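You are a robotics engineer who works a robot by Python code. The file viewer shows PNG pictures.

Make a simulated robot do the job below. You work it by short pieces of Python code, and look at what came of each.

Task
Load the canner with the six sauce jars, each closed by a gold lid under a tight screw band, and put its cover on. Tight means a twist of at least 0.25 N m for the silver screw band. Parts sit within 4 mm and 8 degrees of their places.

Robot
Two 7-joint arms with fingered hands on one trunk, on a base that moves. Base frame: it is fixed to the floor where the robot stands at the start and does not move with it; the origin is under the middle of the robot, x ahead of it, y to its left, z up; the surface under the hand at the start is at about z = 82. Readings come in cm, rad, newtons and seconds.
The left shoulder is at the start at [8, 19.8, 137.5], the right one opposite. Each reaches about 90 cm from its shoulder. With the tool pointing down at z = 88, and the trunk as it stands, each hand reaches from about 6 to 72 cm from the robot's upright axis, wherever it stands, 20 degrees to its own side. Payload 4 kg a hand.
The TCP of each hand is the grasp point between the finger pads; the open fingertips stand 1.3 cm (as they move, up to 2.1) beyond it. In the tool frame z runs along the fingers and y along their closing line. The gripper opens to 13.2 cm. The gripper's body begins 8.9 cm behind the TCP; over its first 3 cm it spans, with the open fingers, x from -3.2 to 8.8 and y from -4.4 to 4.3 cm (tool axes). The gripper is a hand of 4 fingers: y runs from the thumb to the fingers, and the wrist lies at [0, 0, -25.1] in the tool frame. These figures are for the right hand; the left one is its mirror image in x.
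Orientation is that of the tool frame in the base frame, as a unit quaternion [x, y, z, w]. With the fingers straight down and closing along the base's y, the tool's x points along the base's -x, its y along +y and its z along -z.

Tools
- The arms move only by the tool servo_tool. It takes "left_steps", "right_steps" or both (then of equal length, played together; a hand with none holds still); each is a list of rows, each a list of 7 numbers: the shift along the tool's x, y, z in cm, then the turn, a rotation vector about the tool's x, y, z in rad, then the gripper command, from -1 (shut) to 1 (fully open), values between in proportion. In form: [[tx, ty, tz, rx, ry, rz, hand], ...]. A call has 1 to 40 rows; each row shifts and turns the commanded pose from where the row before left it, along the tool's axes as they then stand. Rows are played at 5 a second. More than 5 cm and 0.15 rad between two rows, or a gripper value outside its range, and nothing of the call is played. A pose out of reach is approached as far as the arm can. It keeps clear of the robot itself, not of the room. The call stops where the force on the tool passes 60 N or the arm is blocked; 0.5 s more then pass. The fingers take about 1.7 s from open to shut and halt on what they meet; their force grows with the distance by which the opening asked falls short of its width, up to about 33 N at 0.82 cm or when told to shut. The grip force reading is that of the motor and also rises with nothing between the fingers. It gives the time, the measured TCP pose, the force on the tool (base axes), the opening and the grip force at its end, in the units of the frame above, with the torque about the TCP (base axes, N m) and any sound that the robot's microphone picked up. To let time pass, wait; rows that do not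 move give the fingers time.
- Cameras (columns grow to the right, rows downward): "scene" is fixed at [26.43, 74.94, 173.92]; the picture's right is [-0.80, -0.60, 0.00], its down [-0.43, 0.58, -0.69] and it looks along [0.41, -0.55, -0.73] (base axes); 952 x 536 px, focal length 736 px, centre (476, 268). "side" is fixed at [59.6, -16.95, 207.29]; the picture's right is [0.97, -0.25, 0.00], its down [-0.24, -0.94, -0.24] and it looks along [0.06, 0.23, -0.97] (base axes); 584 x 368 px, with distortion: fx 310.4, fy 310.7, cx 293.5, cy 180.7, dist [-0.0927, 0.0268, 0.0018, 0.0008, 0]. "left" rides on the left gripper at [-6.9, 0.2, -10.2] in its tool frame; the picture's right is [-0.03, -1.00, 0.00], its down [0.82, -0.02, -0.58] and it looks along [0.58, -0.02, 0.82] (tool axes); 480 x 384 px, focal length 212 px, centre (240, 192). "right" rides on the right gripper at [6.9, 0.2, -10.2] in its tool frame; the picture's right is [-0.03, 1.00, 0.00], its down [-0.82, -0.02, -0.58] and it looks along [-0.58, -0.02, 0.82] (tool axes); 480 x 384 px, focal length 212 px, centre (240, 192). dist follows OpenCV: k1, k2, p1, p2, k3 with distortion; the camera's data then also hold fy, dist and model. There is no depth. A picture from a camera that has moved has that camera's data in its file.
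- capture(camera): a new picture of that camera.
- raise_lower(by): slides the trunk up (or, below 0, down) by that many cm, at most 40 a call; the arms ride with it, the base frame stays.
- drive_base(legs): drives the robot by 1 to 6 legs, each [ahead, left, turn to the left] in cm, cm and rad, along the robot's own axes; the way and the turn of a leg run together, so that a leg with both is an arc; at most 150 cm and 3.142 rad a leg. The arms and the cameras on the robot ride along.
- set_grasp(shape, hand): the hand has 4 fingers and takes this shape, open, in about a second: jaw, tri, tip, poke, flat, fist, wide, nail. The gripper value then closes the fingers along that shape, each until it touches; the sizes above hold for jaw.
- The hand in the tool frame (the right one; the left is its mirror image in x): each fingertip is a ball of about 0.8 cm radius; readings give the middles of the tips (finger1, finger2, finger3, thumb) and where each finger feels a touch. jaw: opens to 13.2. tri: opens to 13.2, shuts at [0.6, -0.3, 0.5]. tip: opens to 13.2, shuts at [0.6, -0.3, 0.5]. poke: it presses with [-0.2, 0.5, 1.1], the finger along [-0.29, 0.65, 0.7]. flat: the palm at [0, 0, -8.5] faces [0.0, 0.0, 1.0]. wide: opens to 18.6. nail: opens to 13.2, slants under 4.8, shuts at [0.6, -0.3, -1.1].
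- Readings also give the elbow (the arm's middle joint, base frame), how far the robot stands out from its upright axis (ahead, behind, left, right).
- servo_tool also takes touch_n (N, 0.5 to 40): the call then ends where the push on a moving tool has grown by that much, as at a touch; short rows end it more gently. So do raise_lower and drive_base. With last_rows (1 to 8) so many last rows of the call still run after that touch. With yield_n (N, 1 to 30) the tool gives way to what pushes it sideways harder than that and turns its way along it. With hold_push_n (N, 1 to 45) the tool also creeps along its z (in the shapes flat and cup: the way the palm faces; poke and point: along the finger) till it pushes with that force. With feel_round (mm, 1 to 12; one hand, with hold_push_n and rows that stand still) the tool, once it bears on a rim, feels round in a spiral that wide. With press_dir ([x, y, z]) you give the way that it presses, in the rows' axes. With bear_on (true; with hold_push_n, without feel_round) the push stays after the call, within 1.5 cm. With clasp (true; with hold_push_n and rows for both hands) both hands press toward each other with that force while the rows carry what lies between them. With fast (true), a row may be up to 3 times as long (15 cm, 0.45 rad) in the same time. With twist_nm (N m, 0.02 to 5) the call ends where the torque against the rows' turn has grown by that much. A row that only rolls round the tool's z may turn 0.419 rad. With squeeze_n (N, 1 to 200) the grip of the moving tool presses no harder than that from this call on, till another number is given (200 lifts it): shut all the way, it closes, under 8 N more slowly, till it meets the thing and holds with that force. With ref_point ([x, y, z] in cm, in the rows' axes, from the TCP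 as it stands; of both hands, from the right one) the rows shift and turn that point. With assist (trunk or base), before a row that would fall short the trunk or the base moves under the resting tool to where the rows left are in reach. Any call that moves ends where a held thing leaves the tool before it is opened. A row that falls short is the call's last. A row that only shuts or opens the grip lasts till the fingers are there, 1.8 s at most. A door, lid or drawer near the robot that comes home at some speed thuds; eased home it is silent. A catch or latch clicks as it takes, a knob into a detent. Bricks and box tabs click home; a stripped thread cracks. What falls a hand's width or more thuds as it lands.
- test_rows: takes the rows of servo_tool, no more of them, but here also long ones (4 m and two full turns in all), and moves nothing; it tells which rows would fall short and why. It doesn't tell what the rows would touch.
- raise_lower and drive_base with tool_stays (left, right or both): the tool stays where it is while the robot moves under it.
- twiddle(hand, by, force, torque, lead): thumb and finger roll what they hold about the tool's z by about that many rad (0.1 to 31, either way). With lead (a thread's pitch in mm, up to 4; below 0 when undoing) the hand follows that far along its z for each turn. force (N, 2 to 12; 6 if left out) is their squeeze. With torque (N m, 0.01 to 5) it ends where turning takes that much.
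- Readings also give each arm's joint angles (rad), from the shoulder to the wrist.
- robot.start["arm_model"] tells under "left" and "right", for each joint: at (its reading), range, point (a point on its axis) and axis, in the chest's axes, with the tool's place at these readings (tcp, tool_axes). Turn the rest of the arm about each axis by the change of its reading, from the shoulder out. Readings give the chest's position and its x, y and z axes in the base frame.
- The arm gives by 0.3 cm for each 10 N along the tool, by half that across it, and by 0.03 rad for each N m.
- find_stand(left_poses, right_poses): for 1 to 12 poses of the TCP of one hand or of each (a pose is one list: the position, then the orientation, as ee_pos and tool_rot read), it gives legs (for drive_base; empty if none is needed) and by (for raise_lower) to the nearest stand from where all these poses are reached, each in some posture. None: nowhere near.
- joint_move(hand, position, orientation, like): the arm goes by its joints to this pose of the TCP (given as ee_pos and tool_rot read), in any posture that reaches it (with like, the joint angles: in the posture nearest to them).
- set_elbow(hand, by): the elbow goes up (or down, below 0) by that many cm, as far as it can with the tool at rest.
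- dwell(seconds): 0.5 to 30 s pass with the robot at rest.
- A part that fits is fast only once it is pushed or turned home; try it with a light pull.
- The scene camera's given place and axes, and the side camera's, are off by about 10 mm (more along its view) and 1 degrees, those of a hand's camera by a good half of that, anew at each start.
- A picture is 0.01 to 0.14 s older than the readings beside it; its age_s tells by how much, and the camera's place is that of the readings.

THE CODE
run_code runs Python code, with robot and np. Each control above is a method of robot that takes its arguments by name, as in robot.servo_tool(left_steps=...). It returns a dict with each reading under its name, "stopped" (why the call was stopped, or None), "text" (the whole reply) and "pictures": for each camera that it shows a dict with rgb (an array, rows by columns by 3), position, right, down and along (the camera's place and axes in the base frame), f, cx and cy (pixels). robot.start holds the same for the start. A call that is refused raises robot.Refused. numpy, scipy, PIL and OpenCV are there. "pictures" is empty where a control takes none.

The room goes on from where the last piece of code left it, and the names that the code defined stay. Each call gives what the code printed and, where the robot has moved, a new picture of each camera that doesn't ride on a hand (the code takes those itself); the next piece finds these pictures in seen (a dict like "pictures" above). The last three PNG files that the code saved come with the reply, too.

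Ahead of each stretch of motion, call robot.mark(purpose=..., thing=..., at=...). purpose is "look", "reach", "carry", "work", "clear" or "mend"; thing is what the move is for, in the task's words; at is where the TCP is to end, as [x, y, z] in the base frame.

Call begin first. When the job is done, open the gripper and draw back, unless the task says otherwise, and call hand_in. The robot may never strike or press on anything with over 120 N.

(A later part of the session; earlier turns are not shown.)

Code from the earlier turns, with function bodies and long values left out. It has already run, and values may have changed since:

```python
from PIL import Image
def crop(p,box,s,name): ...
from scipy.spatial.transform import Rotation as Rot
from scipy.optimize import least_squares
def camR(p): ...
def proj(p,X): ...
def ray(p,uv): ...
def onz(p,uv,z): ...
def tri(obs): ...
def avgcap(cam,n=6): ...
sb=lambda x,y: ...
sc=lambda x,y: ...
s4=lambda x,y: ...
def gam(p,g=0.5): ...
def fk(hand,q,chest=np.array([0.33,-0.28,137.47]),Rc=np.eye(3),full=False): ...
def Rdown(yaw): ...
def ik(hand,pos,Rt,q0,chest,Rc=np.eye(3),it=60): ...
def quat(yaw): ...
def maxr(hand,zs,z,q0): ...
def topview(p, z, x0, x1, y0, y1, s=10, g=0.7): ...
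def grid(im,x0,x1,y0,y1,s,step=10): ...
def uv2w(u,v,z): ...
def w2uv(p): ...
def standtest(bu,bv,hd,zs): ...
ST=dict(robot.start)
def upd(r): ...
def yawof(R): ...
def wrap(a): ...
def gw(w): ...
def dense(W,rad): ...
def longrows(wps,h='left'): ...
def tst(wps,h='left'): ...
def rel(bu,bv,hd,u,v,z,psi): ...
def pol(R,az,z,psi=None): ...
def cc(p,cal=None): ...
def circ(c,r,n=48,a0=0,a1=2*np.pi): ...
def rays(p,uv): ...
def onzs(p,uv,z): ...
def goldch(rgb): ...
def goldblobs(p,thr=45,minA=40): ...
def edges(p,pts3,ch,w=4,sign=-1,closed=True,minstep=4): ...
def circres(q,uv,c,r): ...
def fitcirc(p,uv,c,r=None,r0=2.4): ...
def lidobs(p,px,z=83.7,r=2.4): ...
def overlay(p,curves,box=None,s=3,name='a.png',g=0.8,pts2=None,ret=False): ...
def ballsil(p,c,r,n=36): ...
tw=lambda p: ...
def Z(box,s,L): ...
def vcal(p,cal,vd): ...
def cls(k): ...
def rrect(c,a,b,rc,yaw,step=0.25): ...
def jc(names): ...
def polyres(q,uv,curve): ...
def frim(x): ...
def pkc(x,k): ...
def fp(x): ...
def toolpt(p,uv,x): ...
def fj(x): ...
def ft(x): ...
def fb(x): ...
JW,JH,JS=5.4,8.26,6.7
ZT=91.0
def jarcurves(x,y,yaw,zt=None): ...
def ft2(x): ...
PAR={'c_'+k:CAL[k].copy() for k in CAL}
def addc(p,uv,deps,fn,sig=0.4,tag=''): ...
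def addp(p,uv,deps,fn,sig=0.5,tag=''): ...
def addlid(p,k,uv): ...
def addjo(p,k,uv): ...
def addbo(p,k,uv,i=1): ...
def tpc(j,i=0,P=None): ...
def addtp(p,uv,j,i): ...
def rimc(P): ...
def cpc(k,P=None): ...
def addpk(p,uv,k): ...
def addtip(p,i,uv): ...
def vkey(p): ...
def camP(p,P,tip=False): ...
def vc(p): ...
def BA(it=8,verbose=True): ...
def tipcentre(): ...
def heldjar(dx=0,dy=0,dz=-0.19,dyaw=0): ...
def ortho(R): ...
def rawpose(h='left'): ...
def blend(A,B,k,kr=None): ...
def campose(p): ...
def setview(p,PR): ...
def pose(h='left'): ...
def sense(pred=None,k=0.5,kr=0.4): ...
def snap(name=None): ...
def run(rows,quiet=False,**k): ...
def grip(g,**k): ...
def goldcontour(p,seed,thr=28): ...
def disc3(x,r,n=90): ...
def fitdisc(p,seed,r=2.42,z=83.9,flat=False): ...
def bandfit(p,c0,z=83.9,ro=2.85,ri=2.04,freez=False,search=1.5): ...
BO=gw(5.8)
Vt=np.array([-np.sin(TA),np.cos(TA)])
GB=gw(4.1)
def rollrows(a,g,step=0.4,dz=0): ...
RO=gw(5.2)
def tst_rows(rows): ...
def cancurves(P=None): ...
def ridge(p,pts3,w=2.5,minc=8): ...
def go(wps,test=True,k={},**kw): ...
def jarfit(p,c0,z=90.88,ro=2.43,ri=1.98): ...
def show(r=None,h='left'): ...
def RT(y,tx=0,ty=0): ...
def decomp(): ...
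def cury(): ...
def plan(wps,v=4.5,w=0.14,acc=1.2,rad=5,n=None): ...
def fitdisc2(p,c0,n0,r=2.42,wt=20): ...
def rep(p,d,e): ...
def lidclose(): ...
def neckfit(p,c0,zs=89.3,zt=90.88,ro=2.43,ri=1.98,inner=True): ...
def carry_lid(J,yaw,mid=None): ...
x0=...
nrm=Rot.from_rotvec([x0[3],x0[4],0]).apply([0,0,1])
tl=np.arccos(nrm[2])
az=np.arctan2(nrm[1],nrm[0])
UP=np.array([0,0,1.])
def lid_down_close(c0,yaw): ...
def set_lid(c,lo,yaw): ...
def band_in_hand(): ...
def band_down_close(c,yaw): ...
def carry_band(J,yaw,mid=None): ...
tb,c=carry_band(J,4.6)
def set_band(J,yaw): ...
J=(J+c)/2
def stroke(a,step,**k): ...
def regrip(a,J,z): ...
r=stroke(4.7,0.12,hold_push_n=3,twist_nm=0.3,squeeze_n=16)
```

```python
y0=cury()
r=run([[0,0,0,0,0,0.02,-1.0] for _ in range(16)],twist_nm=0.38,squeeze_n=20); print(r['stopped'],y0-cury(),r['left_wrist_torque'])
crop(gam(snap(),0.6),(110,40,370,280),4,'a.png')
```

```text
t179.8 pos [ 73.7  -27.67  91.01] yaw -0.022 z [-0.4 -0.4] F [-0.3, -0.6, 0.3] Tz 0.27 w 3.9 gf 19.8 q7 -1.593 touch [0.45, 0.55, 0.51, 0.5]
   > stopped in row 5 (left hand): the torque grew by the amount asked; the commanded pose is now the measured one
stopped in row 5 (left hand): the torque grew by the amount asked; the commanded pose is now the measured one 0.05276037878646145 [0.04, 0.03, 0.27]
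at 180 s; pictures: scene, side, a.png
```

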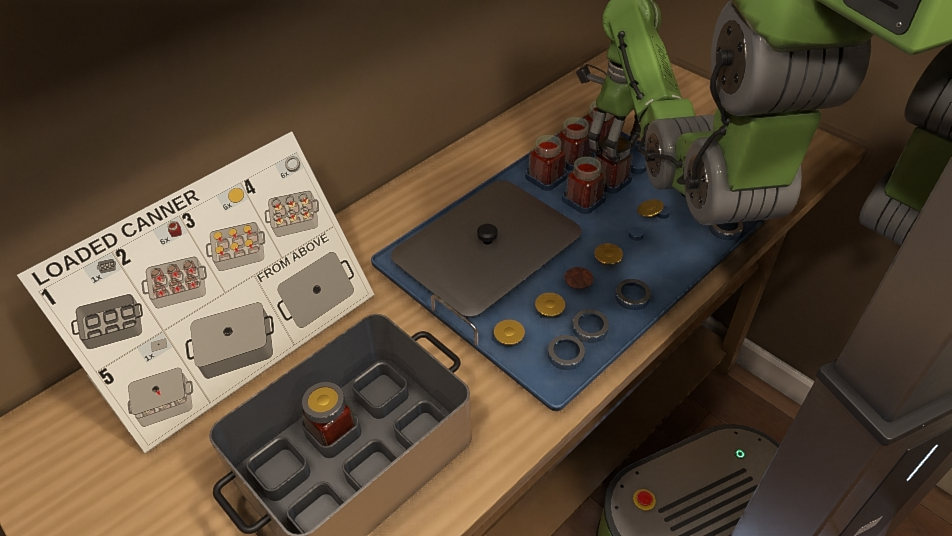

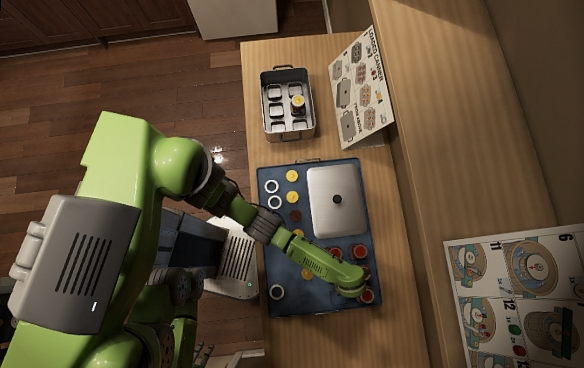

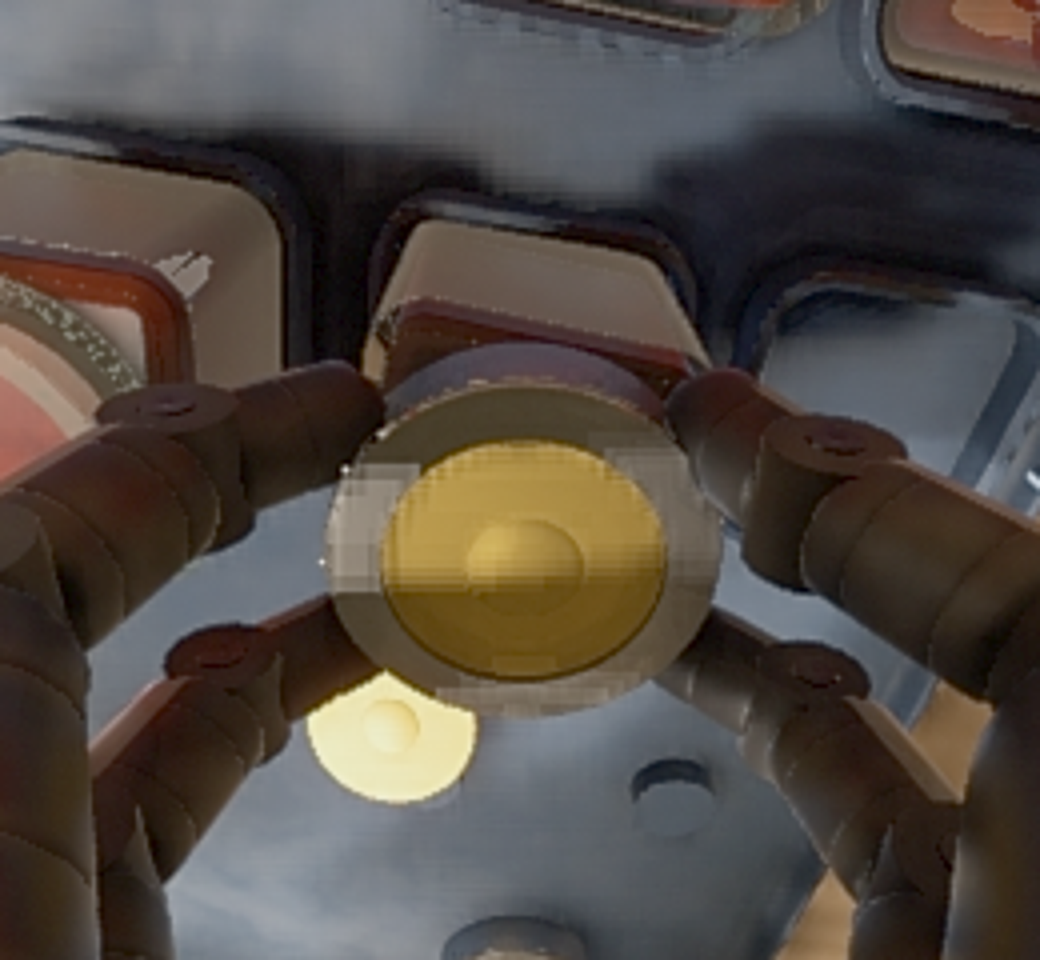

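```python
print(JH,JS,JW,ZT,PAR)
p=snap(); q=vc(p)
def px(x,y,box=(110,40),s=4): return [box[0]+(x+0.5)/s-0.5,box[1]+(y+0.5)/s-0.5]
for nm,a,b,z in (('bottom',(435,217),(650,259),82.8),('shoulder',(415,298),(690,353),88.9)):
    w=onzs(q,np.array([px(*a),px(*b)]),z); d=w[1]-w[0]; print(nm,w,(np.arctan2(d[1],d[0])+np.pi/4)%(np.pi/2)-np.pi/4)
overlay(p,jarcurves(J[0],J[1],-0.2,90.88),(170,70,310,230),6,'a.png',0.6)
FR=cpc('FR'); print(FR)
```

```text
8.26 6.7 5.4 91.0 {'c_scene': array([ 0.41, -0.93, -1.29, -0.  , -0.02,  0.01]), 'c_side': array([-0.15,  0.48, -1.4 ,  0.01,  0.  ,  0.  ]), 'c_left': array([-0.1 ,  0.41,  0.14, -0.01,  0.  , -0.01]), 'c_right': array([ 0.19, -0.37,  0.85,  0.  ,  0.  , -0.  ]), 'lidA': array([67.28, 15.14]), 'lidB': array([65.23,  6.52]), 'lidC': array([63.38, -9.1 ]), 'lidD': array([ 61.79, -17.37]), 'lidE': array([ 61.06, -24.95]), 'lidF': array([ 59.89, -32.83]), 'lid': array([83.76,  2.47]), 'jar1': array([ 55.3 , -11.33,  -0.24]), 'jar2': array([ 68.31, -17.97,   0.17]), 'jard': array([90.88,  2.43,  2.  ,  5.42, 89.29]), 'floor': array([82.58]), 'tp': array([ 72.65, -35.73,  83.74,  -0.15,   6.37,   8.01,   9.53]), 'tpi': array([5.73]), 'bandF': array([ 66.76, -30.87]), 'band': array([83.8 ,  2.85,  2.05]), 'rim': array([72.8 , 45.02, 93.4 , -0.14, 20.65, 28.56,  2.24]), 'pk': array([85.37,  9.59,  9.02,  6.34,  1.25]), 'tipr': array([0.81]), 'jar3': array([ 74.95, -19.89]), 'jar4': array([ 84.25, -21.22]), 'jar5': array([ 83.09, -29.09]), 'jar6': array([ 82.03, -37.05]), 'v139841737166464': array([ 0.02,  0.  ,  0.  ,  0.  ,  0.  , -0.  ]), 'v139841737049664': array([ 0.02,  0.  ,  0.06, -0.  , -0.  ,  0.  ]), 'v139841737165824': array([-0.04,  0.01,  0.05, -0.  , -0.  ,  0.  ]), 'v139841729432320': array([ 0.01, -0.01, -0.07,  0.  ,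 -0.  , -0.  ]), 'v139841729290560': array([ 0.02, -0.01, -0.03, -0.  ,  0.  ,  0.  ]), 'v139841726210496': array([ 0.02,  0.02,  0.  , -0.  , -0.  ,  0.  ]), 'v139841726282752': array([-0.03, -0.02,  0.01,  0.  , -0.  , -0.  ]), 'v139841726165760': array([ 0.01, -0.01,  0.  ,  0.  , -0.  , -0.  ])}
bottom [[ 76.61 -25.94  82.8 ]
 [ 75.87 -30.37  82.8 ]] -0.16686137005260315
shoulder [[ 76.74 -26.15  88.9 ]
 [ 76.   -30.18  88.9 ]] -0.1816924345562767
[76.25 35.4  85.37]
at 180 s; pictures: a.png
```

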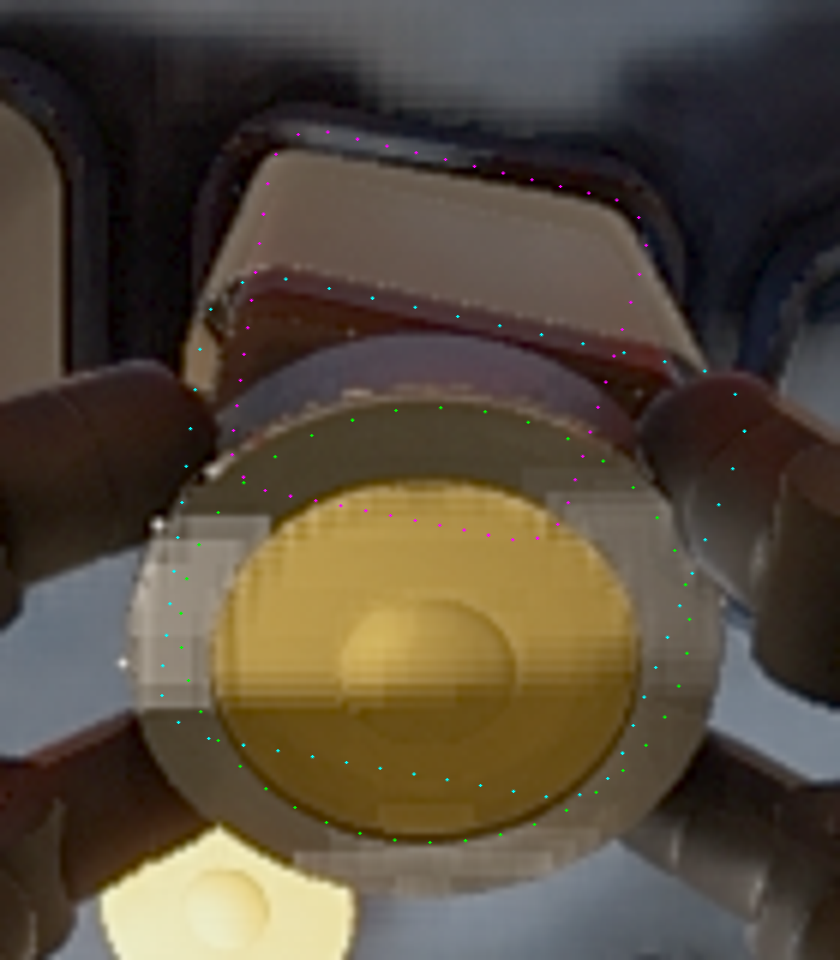

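```python
def testpath(wps,**kw):
    p,R=pose(); rows=[]
    rr=plan(wps,**kw)
    # merge rows so that at most 40 are tested
    P=[(p,R)]
    for x in rr:
        p=p+R@np.array(x[:3]); R=R@Rot.from_rotvec(x[3:6]).as_matrix(); P.append((p,R))
    idx=np.unique(np.round(np.linspace(0,len(rr),min(len(rr),40)+1)).astype(int))
    for a,b in zip(idx[:-1],idx[1:]):
        rows.append([float(x) for x in (*(P[a][1].T@(P[b][0]-P[a][0])),*Rot.from_matrix(P[a][1].T@P[b][1]).as_rotvec(),rr[b-1][6])])
    t=tst_rows(rows)
    if 'every row' not in t:
        import re
        print([(i+1,np.round(P[b][0],1).tolist()) for i,b in enumerate(idx[1:])])
    return t
tx=0.11; yj=1.38; yc=1.427
print(testpath([[*J,91.25,yj,RO,tx,0],[*J,103,yj,-1,tx,0],[81.5,8,103.3,yc,-1,tx,0],[FR[0],FR[1],103.3,yc,-1,tx,0],[FR[0],FR[1],91.2,yc,-1,tx,0]],rad=[0.1,4,12,3]))
```

```text
every row is in reach
at 180 s; pictures: scene, side
```

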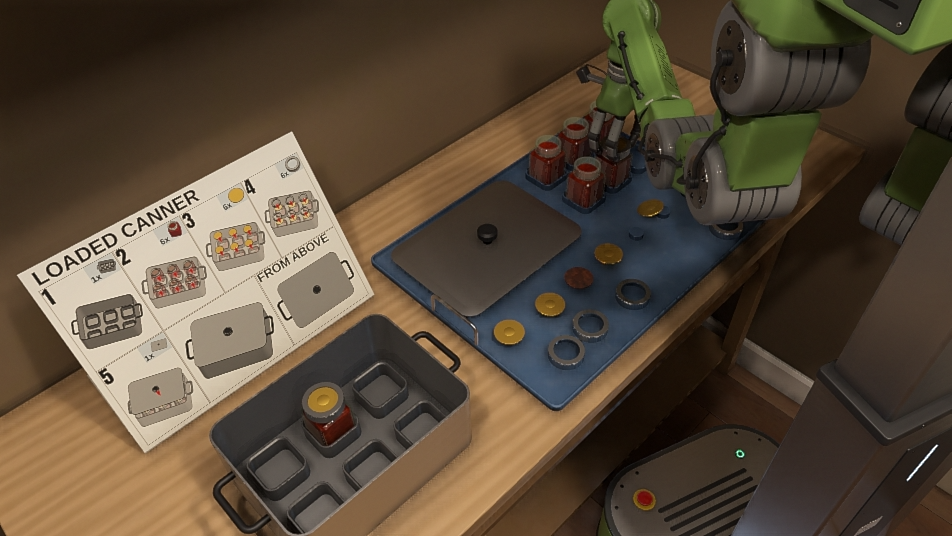

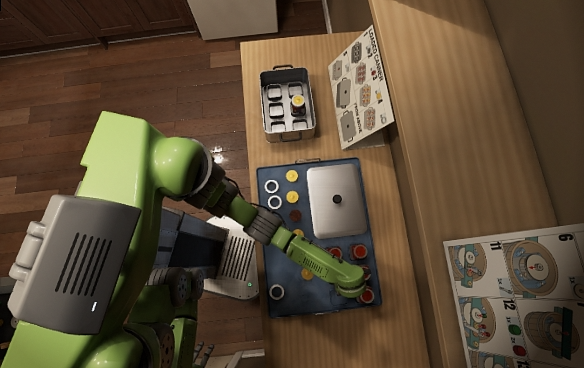

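```python
def grip_jar(J,yj,tx,z=91.15):
    R=RT(yj,tx,0); t=np.r_[J,z-0.5]-R@[0,-0.06,0.5]
    robot.mark(purpose='reach',thing='closed sauce jar',at=[float(x) for x in t])
    grip(RO,quiet=True,squeeze_n=16)
    r=go([[t[0],t[1],t[2],yj,RO,tx,0]],v=1.0,w=0.145,acc=0.6)
    d,e=fitdisc2(snap(),np.r_[J,91.25],UP,r=2.04); rep(snap(),d,e)
    r=grip(-1,squeeze_n=16)
    d,e=fitdisc2(snap(),np.r_[J,91.25],UP,r=2.04); rep(snap(),d,e)
    return d
d=grip_jar(J,1.38,0.11)
overlay(snap(),[disc3(d,2.04)]+jarcurves(J[0],J[1],-0.19,90.88),(110,40,370,280),4,'a.png',0.6)
```

```text
t184.4 pos [ 73.57 -27.82  91.13] yaw 1.380 z [10.9 -2. ] F [-0.1, -0.2, 0.5] Tz 0.0 w 5.25 gf 0.0 q7 -0.166 touch None
lid [ 73.62 -27.89  91.14] tilt [1.78 0.51] e0.07 in tool [ 0.07 -0.07 -0.  ] n [ 1.6 -7.2]
t185.5 pos [ 73.58 -27.82  91.08] yaw 1.380 z [10.9 -1.9] F [0.9, -0.8, 0.2] Tz 0.08 w 4.16 gf 15.6 q7 -0.166 touch [0.47, 0.4, 0.43, 0.42]
lid [ 73.62 -27.9   91.11] tilt [1.7  0.34] e0.07 in tool [ 0.06 -0.06 -0.03] n [ 1.5 -7. ]
at 186 s; pictures: scene, side, a.png
```

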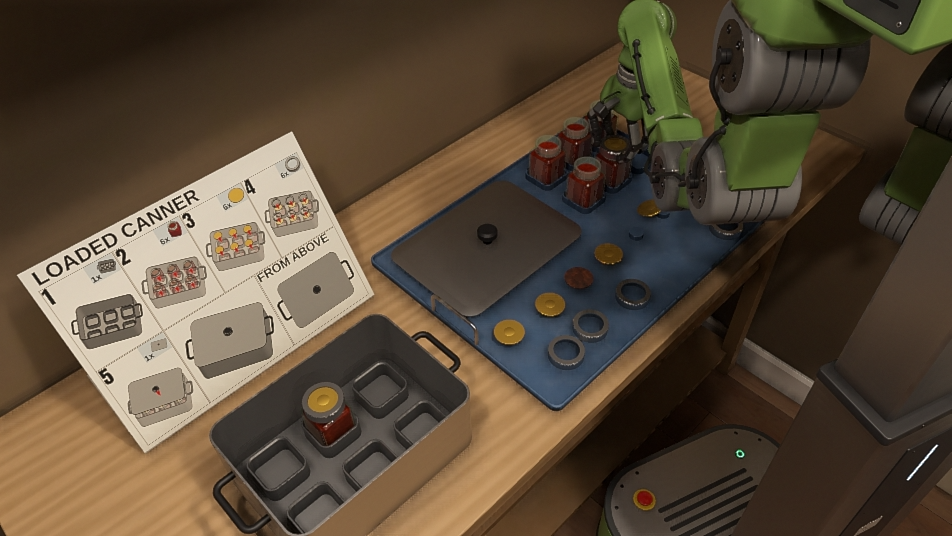

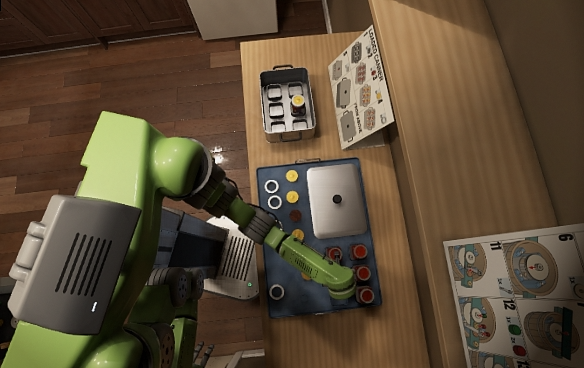

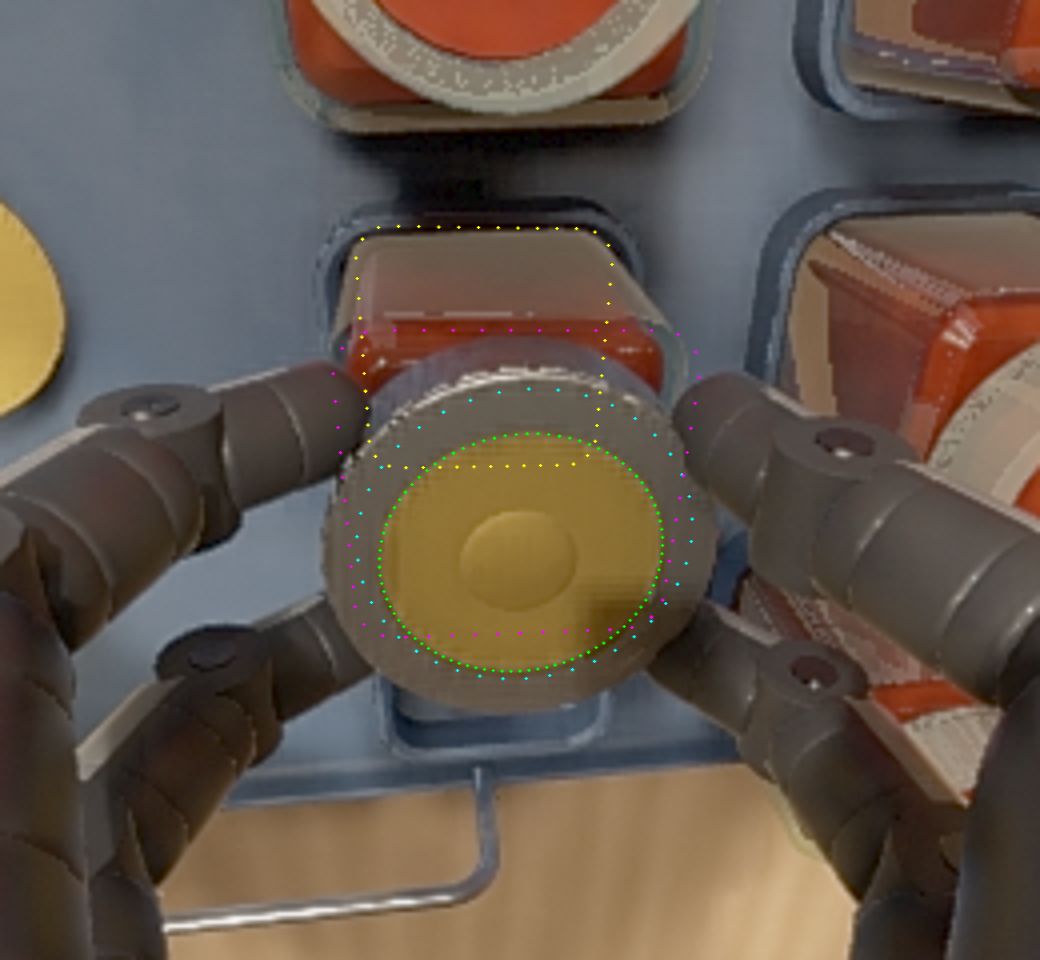

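```python
def rec_jar(c,yj):
    p,R=pose(); JT['t']=R.T@(np.r_[c[:2],90.88]-p); JT['R']=R.T@Rot.from_euler('z',yj).as_matrix(); JT['pic']=snap()
JT={}
def jar_now():
    p,R=pose(); return p+R@JT['t'],R@JT['R']
def heldjar2():
    c,Rj=jar_now(); return [x@Rj.T+c for x in jarcurves(0,0,0,0)]
def tcp_for(c,z,yc,tx):
    R=RT(yc,tx,0); return np.r_[c[:2],z]-R@JT['t']
rec_jar([73.64,-27.86],-0.19)
t=tcp_for(FR,103.0,1.426,0.11); p=pose()[0]; print(t)
robot.mark(purpose='carry',thing='closed sauce jar into the canner',at=[float(t[0]),float(t[1]),91.1])
r=go([[p[0],p[1],93.2,1.38,-1,0.11,0],[p[0],p[1],103.3,1.38,-1,0.11,0],[81.5,8,103.4,1.42,-1,0.11,0],[t[0],t[1],t[2],1.426,-1,0.11,0]],v=4.0,acc=0.6,rad=[0.5,3,14])
d,e=fitdisc2(snap(),pose()[0],UP,r=2.04); rep(snap(),d,e)
a=overlay(snap(),heldjar2()+cancurves(),(90,0,390,290),3.5,g=0.6,ret=True); Image.fromarray(a).save('a.png')
overlay(JT['pic'],[],(170,70,310,230),5,'b.png',0.6); overlay(snap(),[],(170,70,310,230),5,'c.png',0.6)
```

```text
[ 76.19  35.44 103.2 ]
t192.1 pos [ 76.53  35.41 102.98] yaw 1.423 z [11.1 -2.2] F [0.1, 0.1, -3.9] Tz 0.02 w 4.11 gf 15.8 q7 -1.806 touch [0.51, 0.49, 0.39, 0.34]
lid [ 76.54  35.33 102.96] tilt [ 0.52 -1.07] e0.07 in tool [ 0.07 -0.02  0.02] n [ 1.  -5.5]
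at 192 s; pictures: scene, side, a.png, b.png, c.png
```

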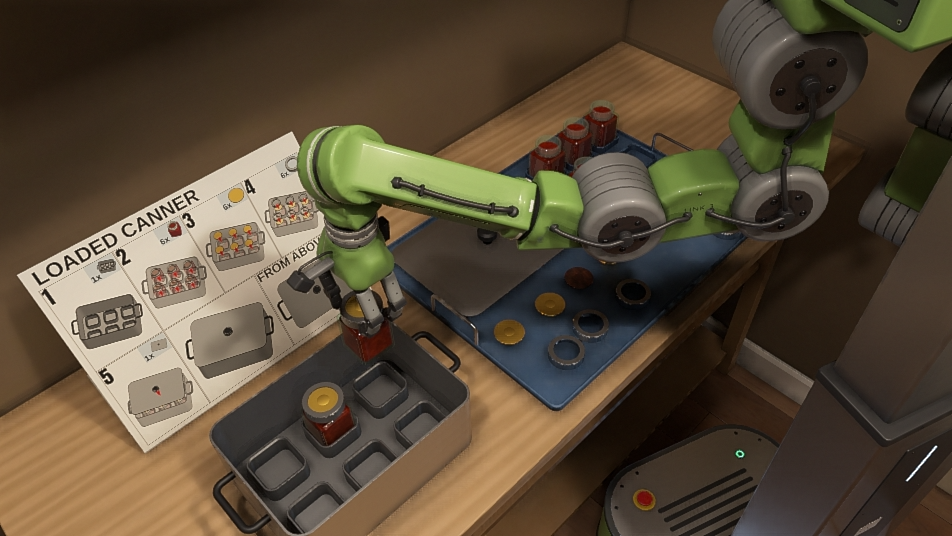

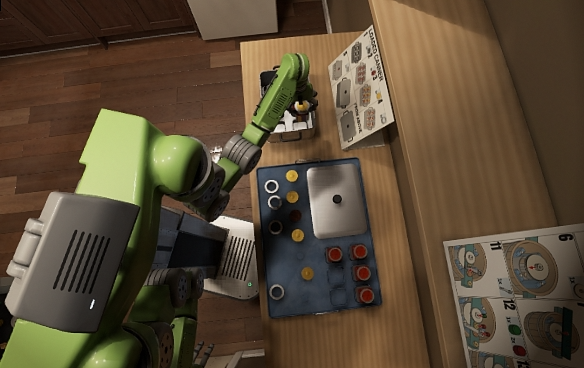

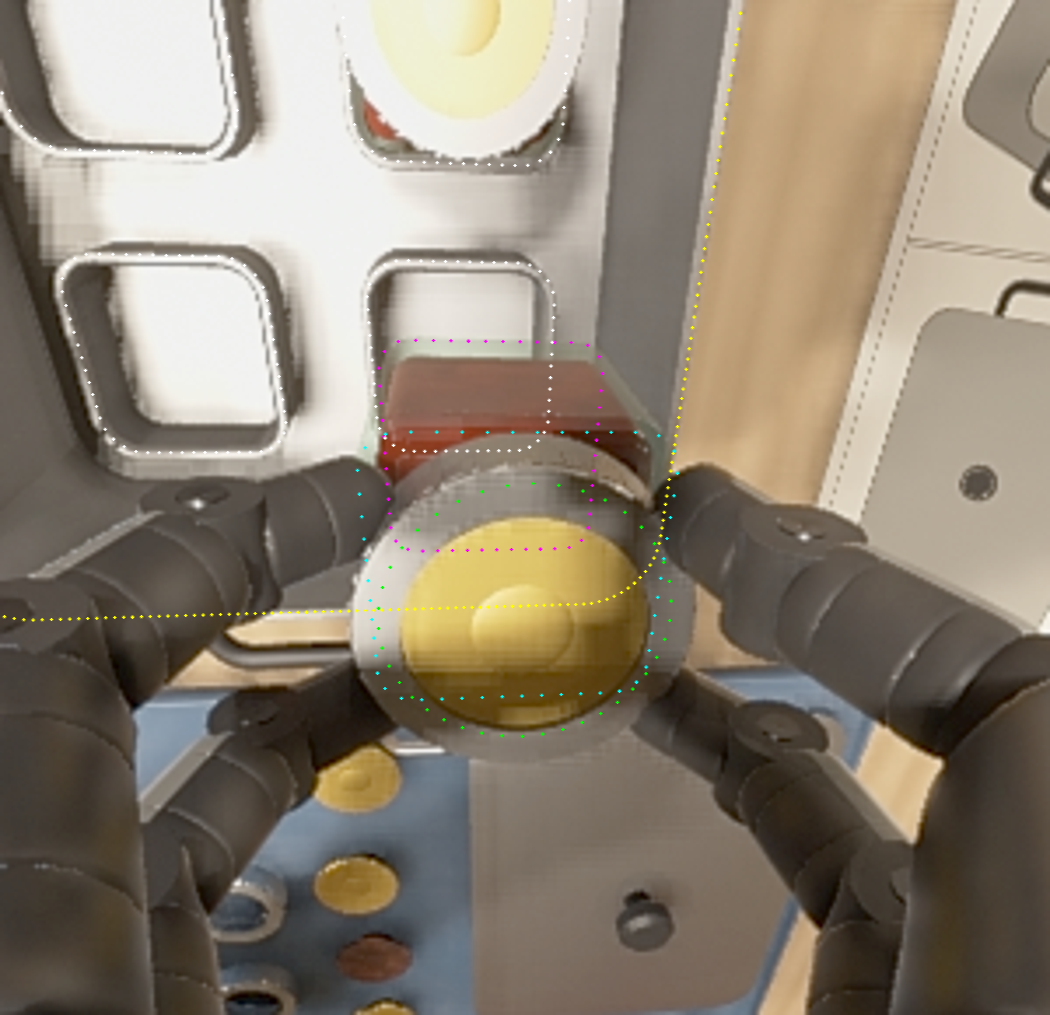

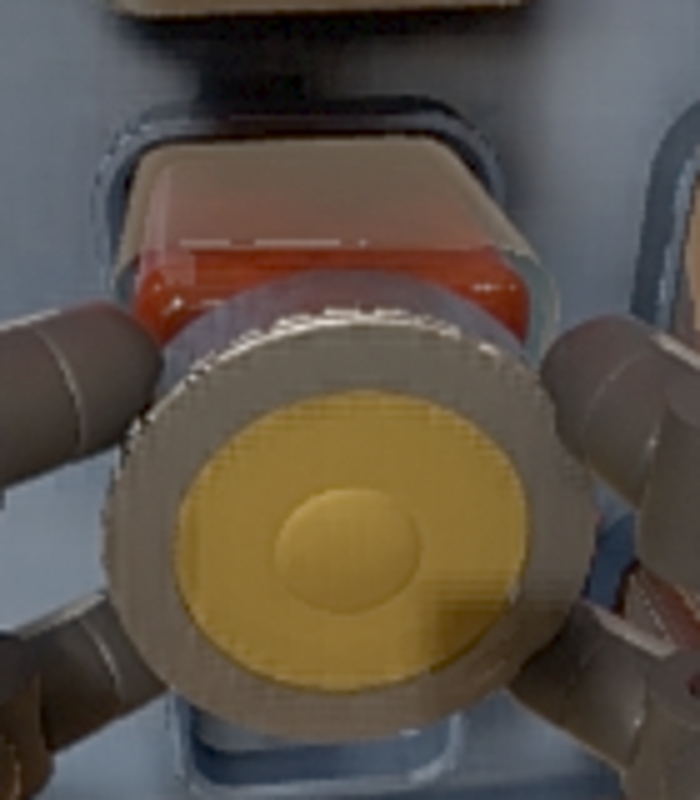

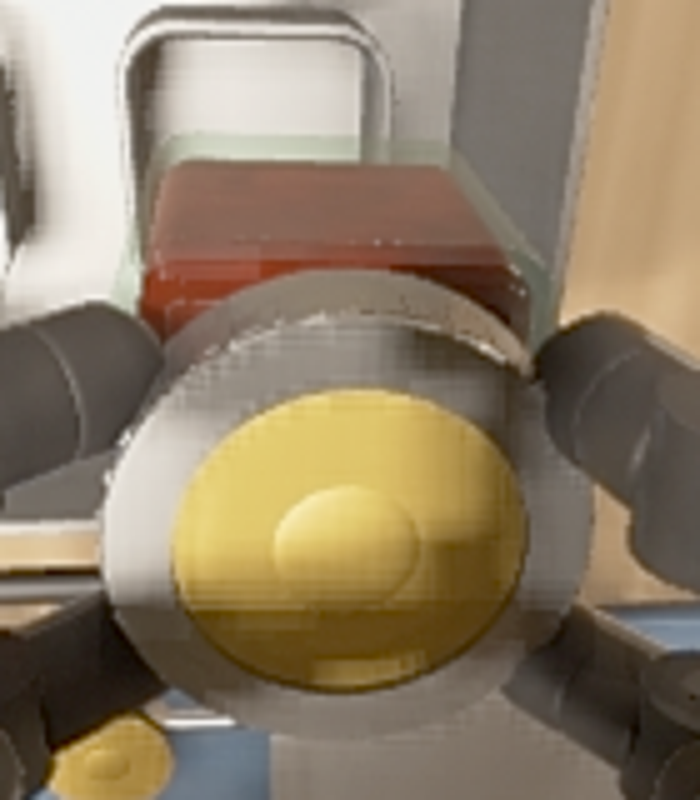

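```python
from scipy.spatial import ConvexHull
def sauce_sil(q,c,Rj,hw,zb=-7.85,zs=-2.3,rc=0.6):
    P=np.vstack([rrect([0,0,z],2*hw,2*hw,rc,0,0.15) for z in (zb,zs)])@Rj.T+c
    uv=proj(q,P); h=ConvexHull(uv).vertices; return P[h],uv[h]
def jarpose(p,free_hw=False,hw0=2.45,zb=-7.85,show='a.png'):
    q=vc(p); pp,R=pose(); d,e=fitdisc2(p,pp,UP,r=2.04); top=d[:3]
    a=p['rgb'].astype(float); red=100*(a[...,0]-a[...,1])/(a[...,0]+a[...,1]+10)
    R0=R@JT['R']
    def model(x):
        Rj=Rot.from_rotvec(R@np.r_[x[0],0,0]).as_matrix()@R0@Rot.from_euler('z',x[1]).as_matrix()
        return top-Rj@[0,0,0.25],Rj
    x=np.array([0,0,hw0,zb])
    for w in (4,2.5,2):
        c,Rj=model(x); P,uv=sauce_sil(q,c,Rj,x[2],x[3])
        Pd=np.vstack([np.linspace(P[i],P[(i+1)%len(P)],max(2,int(np.linalg.norm(uv[(i+1)%len(P)]-uv[i])/1.5)),endpoint=False) for i in range(len(P))])
        ee=edges(p,Pd,red,w,0,minstep=6); ymax=proj(q,top[None])[0,1]-57
        ee=ee[ee[:,1]<ymax]
        f=lambda x:np.r_[polyres(q,ee,sauce_sil(q,*model(x),x[2],x[3])[0]),(x[2]-hw0)*(1 if free_hw else 100)]
        s=least_squares(f,x,loss='cauchy',f_scale=0.4,diff_step=None); x=s.x
    c,Rj=model(x)
    print('roll %.3f dyaw %.3f hw %.2f zb %.2f e %.2f n %d'%(*x,np.median(abs(s.fun)),len(ee)),'axis',Rj[:,2],'yaw %.3f'%np.arctan2(Rj[1,0],Rj[0,0]),'top',c,'bottom',c-8.26*Rj[:,2])
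    if show: overlay(p,[Pd]+[x_@Rj.T+c for x_ in jarcurves(0,0,0,0)]+cancurves()[1:],(170,60,310,200),7,show,0.6,pts2=ee)
    return c,Rj,x
c,Rj,x=jarpose(snap(),True)
print(rawpose()[0],campose(snap())[0],ST['chest position'],ST['chest axes'],ST['left_joint angles'])
```

```text
roll 0.012 dyaw -0.003 hw 2.49 zb -7.56 e 0.07 n 49 axis [-0.01  0.01  1.  ] yaw -0.150 top [ 76.55  35.33 102.71] bottom [76.65 35.26 94.45]
[ 76.55  35.36 102.93] [ 76.53  35.41 102.98] [24.91, -7.0, 138.08] [[0.8825, -0.4703, -0.0007], [0.4703, 0.8825, -0.0014], [0.0013, 0.0009, 1.0]] [1.225, -0.159, 1.389, 0.752, 2.279, 2.466, -1.806]
at 192 s; pictures: a.png
```

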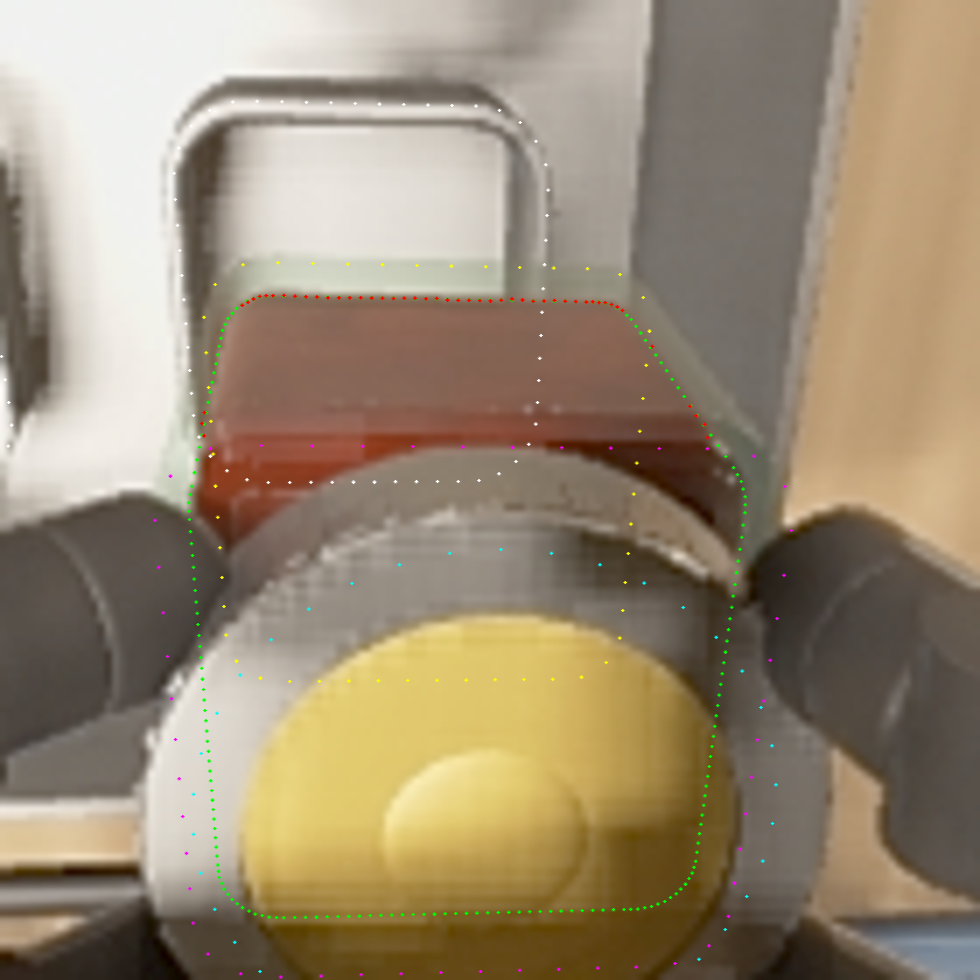

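```python
def upd_jar(c,Rj):
    p,R=pose(); JT['t']=R.T@(c-p); JT['R']=R.T@Rj
def hand_for(P,ztop,jyaw=-0.144):
    R=Rot.from_euler('z',jyaw).as_matrix()@JT['R'].T
    a=Rot.from_matrix(R@np.diag([-1.,1,-1])).as_euler('ZXY'); y=cury(); t=np.r_[P[:2],ztop]-R@JT['t']
    return [t[0],t[1],t[2],y+wrap(a[0]-y),-1,-a[1],a[2]]
upd_jar(c,Rj)
w1=hand_for(FR,98.5); w2=hand_for(FR,94.45); print(np.round(w2,3))
r=go([w1,w2],v=2.5,acc=0.6,rad=2)
c,Rj,x=jarpose(snap(),False,2.49,-7.56); print(FR)
Image.fromarray(gam(snap(),0.7)).resize((1200,960),Image.BICUBIC).save('b.png')
```

```text
[76.24 35.48 94.72  1.43 -1.    0.1  -0.  ]
t194.0 pos [76.28 35.54 94.75] yaw 1.425 z [ 9.7 -1.2] F [-0.4, -0.2, -3.7] Tz 0.02 w 4.11 gf 16.0 q7 -1.639 touch [0.48, 0.48, 0.38, 0.34]
roll 0.001 dyaw -0.017 hw 2.49 zb -7.58 e 0.07 n 25 axis [-0. -0.  1.] yaw -0.164 top [76.28 35.44 94.46] bottom [76.28 35.44 86.2 ]
[76.25 35.4  85.37]
at 194 s; pictures: scene, side, a.png, b.png
```

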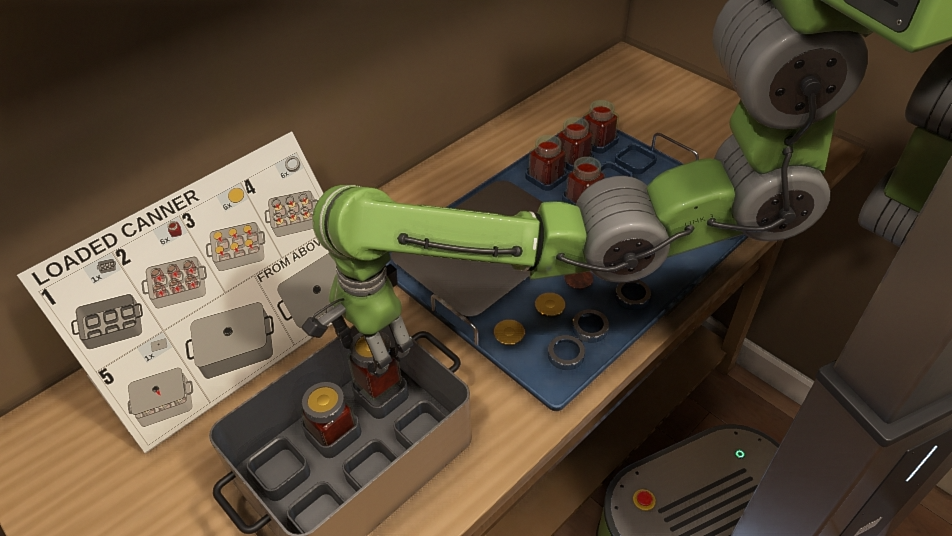

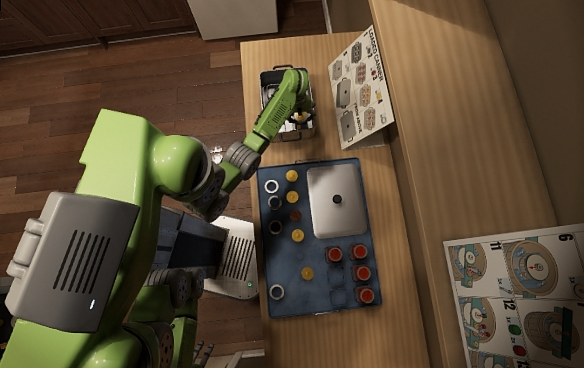

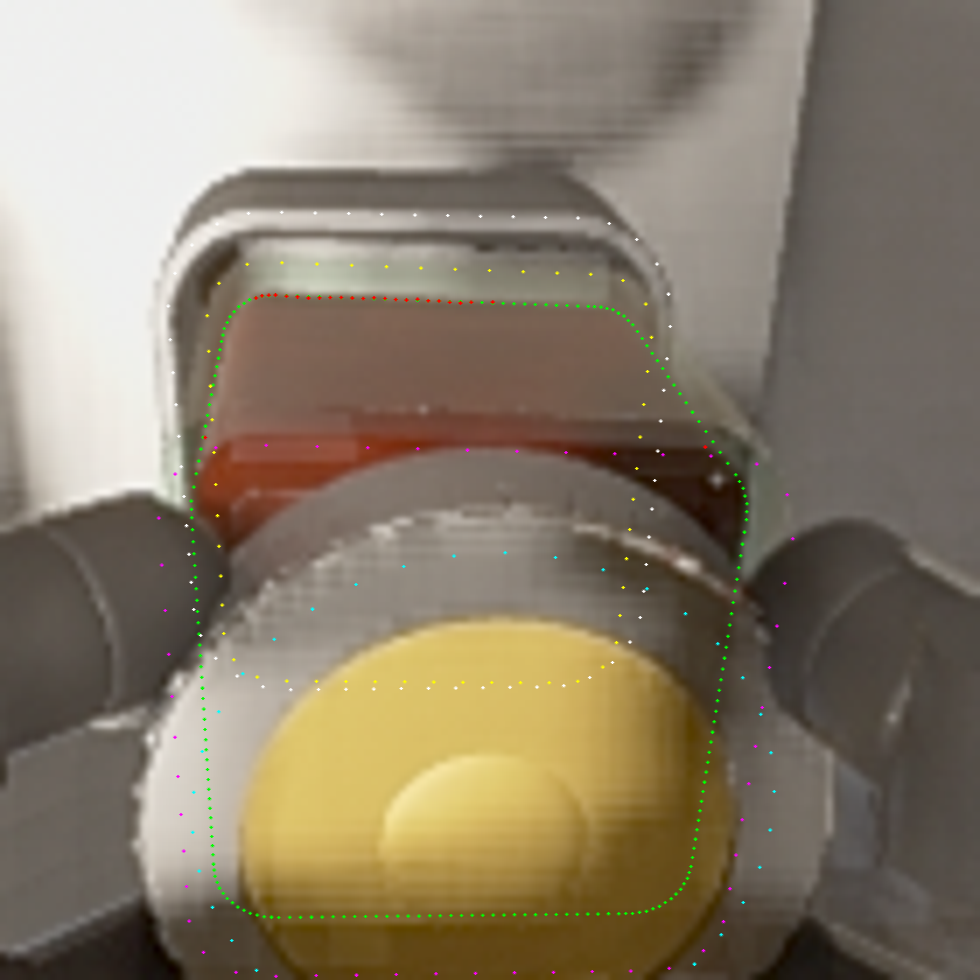

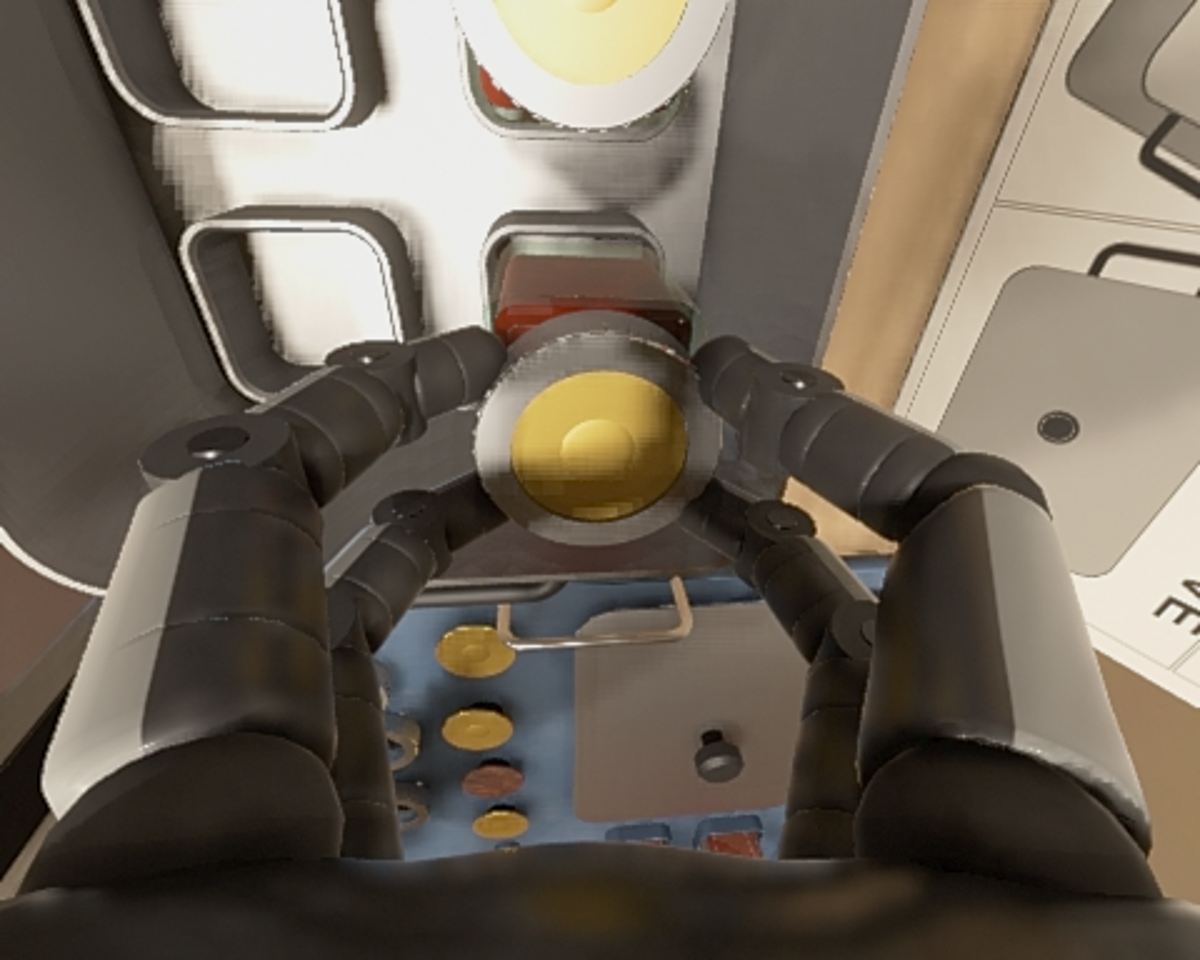

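```python
P=FR[:2]-0.08*Vt[:2]
w1=hand_for(P,93.9); w2=hand_for(P,90.6)
r=go([w1,w2],v=0.5,rad=0.2,k=dict(touch_n=5)); print(r['stopped'],jar_now()[0])
Image.fromarray(gam(snap(),0.7)).resize((1200,960),Image.BICUBIC).save('a.png')
```

```text
t196.4 pos [76.15 35.51 91.07] yaw 1.431 z [ 9.3 -1.2] F [0.5, 0.7, -2.3] Tz 0.0 w 4.11 gf 16.0 q7 -1.567 touch [0.48, 0.53, 0.44, 0.41]
   > stopped in row 8 (left hand): the force on the tool changed by as much as was asked; the commanded pose now lies on the row's line
stopped in row 8 (left hand): the force on the tool changed by as much as was asked; the commanded pose now lies on the row's line, as far along as the tool got [76.17 35.44 90.8 ]
at 196 s; pictures: scene, side, a.png
```

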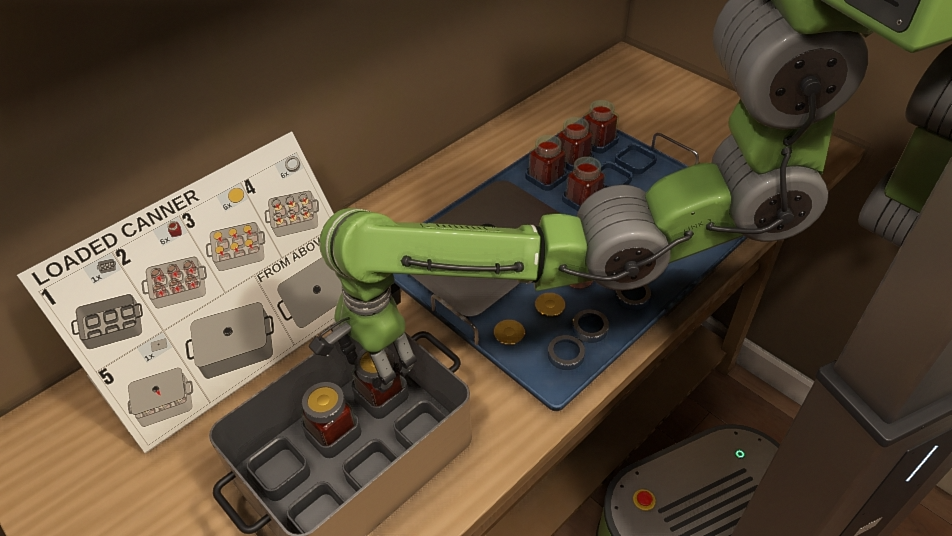

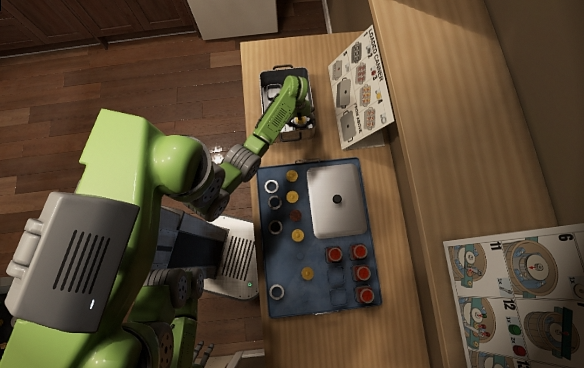

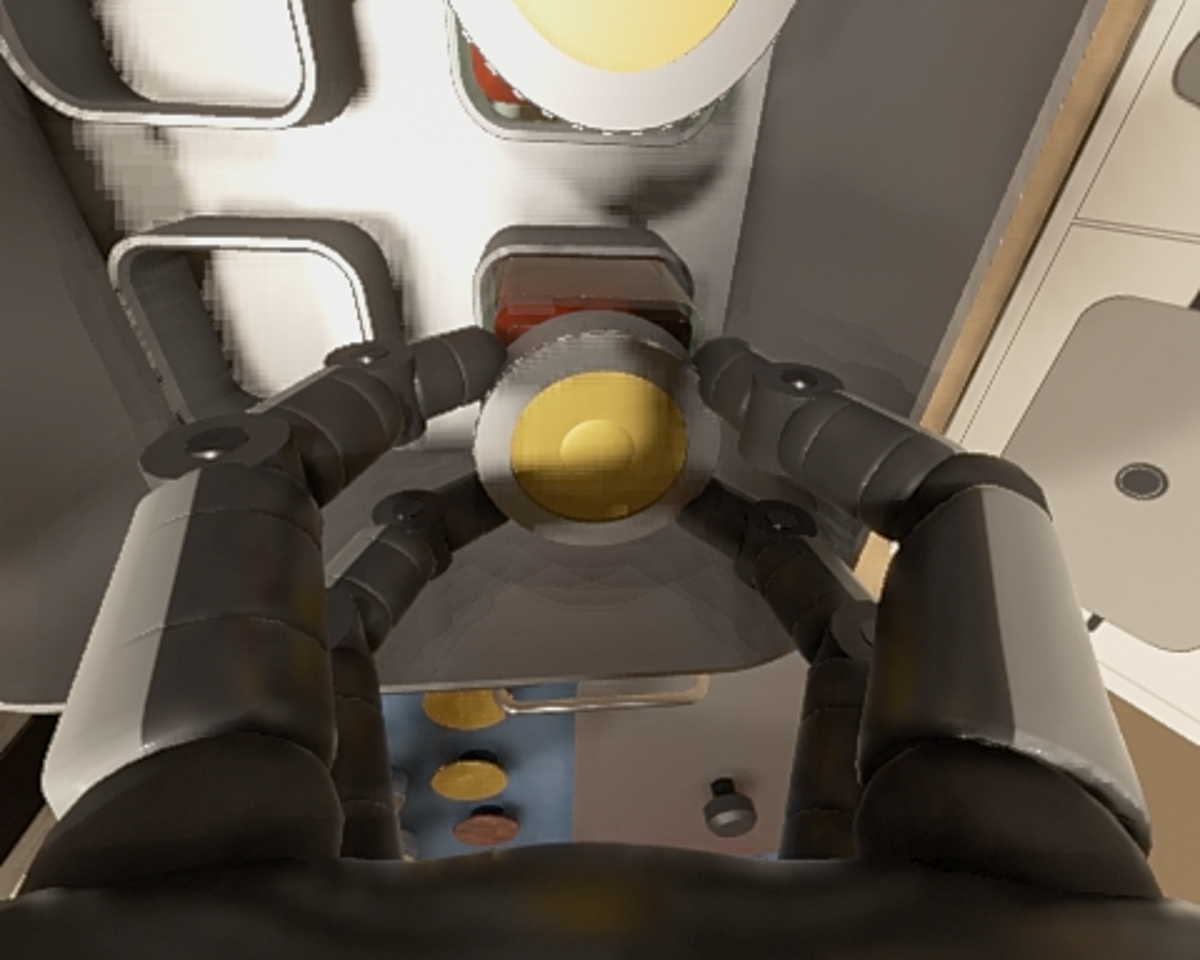

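```python
robot.mark(purpose='clear',thing='closed sauce jar, now in the canner',at=[76.0,35.5,97.0])
r=grip(gw(5.05))
d,e=fitdisc2(snap(),pose()[0],UP,r=2.04); rep(snap(),d,e)
print(x0,nrm,tl,az)
yE=az+np.pi; RE=RT(yE,0,-tl); cE=np.array(x0[:3]); tE=cE-RE@[1.8,0,0.47]; hv=tE-RE[:,2]*2.2; h2=tE-RE[:,2]*7
print(tE,hv,h2)
p=pose()[0]; y,tx,ty=decomp()
WP=[[p[0]-0.1,p[1],97.5,y,gw(5.05),tx,0],[77,6,97.5,2.3,BO,0,0],[h2[0],h2[1]+2,h2[2]+4,yE-0.1,BO,0,-tl*0.8],[*h2,yE,BO,0,-tl],[*hv,yE,BO,0,-tl]]
print(testpath(WP,v=4.3,acc=0.9,rad=[3,14,4,2]),len(plan(WP,v=4.3,acc=0.9,rad=[3,14,4,2])))
```

```text
t197.8 pos [76.14 35.44 91.08] yaw 1.430 z [ 9.4 -1.2] F [-0.1, 0.0, 1.4] Tz -0.01 w 4.86 gf 0.1 q7 -1.567 touch [None, None, -1.96, None]
lid [76.12 35.44 91.08] tilt [1.63 0.32] e0.08 in tool [0.   0.03 0.  ] n [ 1.5 -5.9]
[ 63.23 -24.09  83.59  -0.1    0.31] [0.3  0.1  0.95] 0.32270632095268237 0.31675752645195304
[ 61.74 -24.58  84.6 ] [ 62.41 -24.36  86.69] [ 63.85 -23.89  91.24]
every row is in reach 24
at 198 s; pictures: scene, side
```

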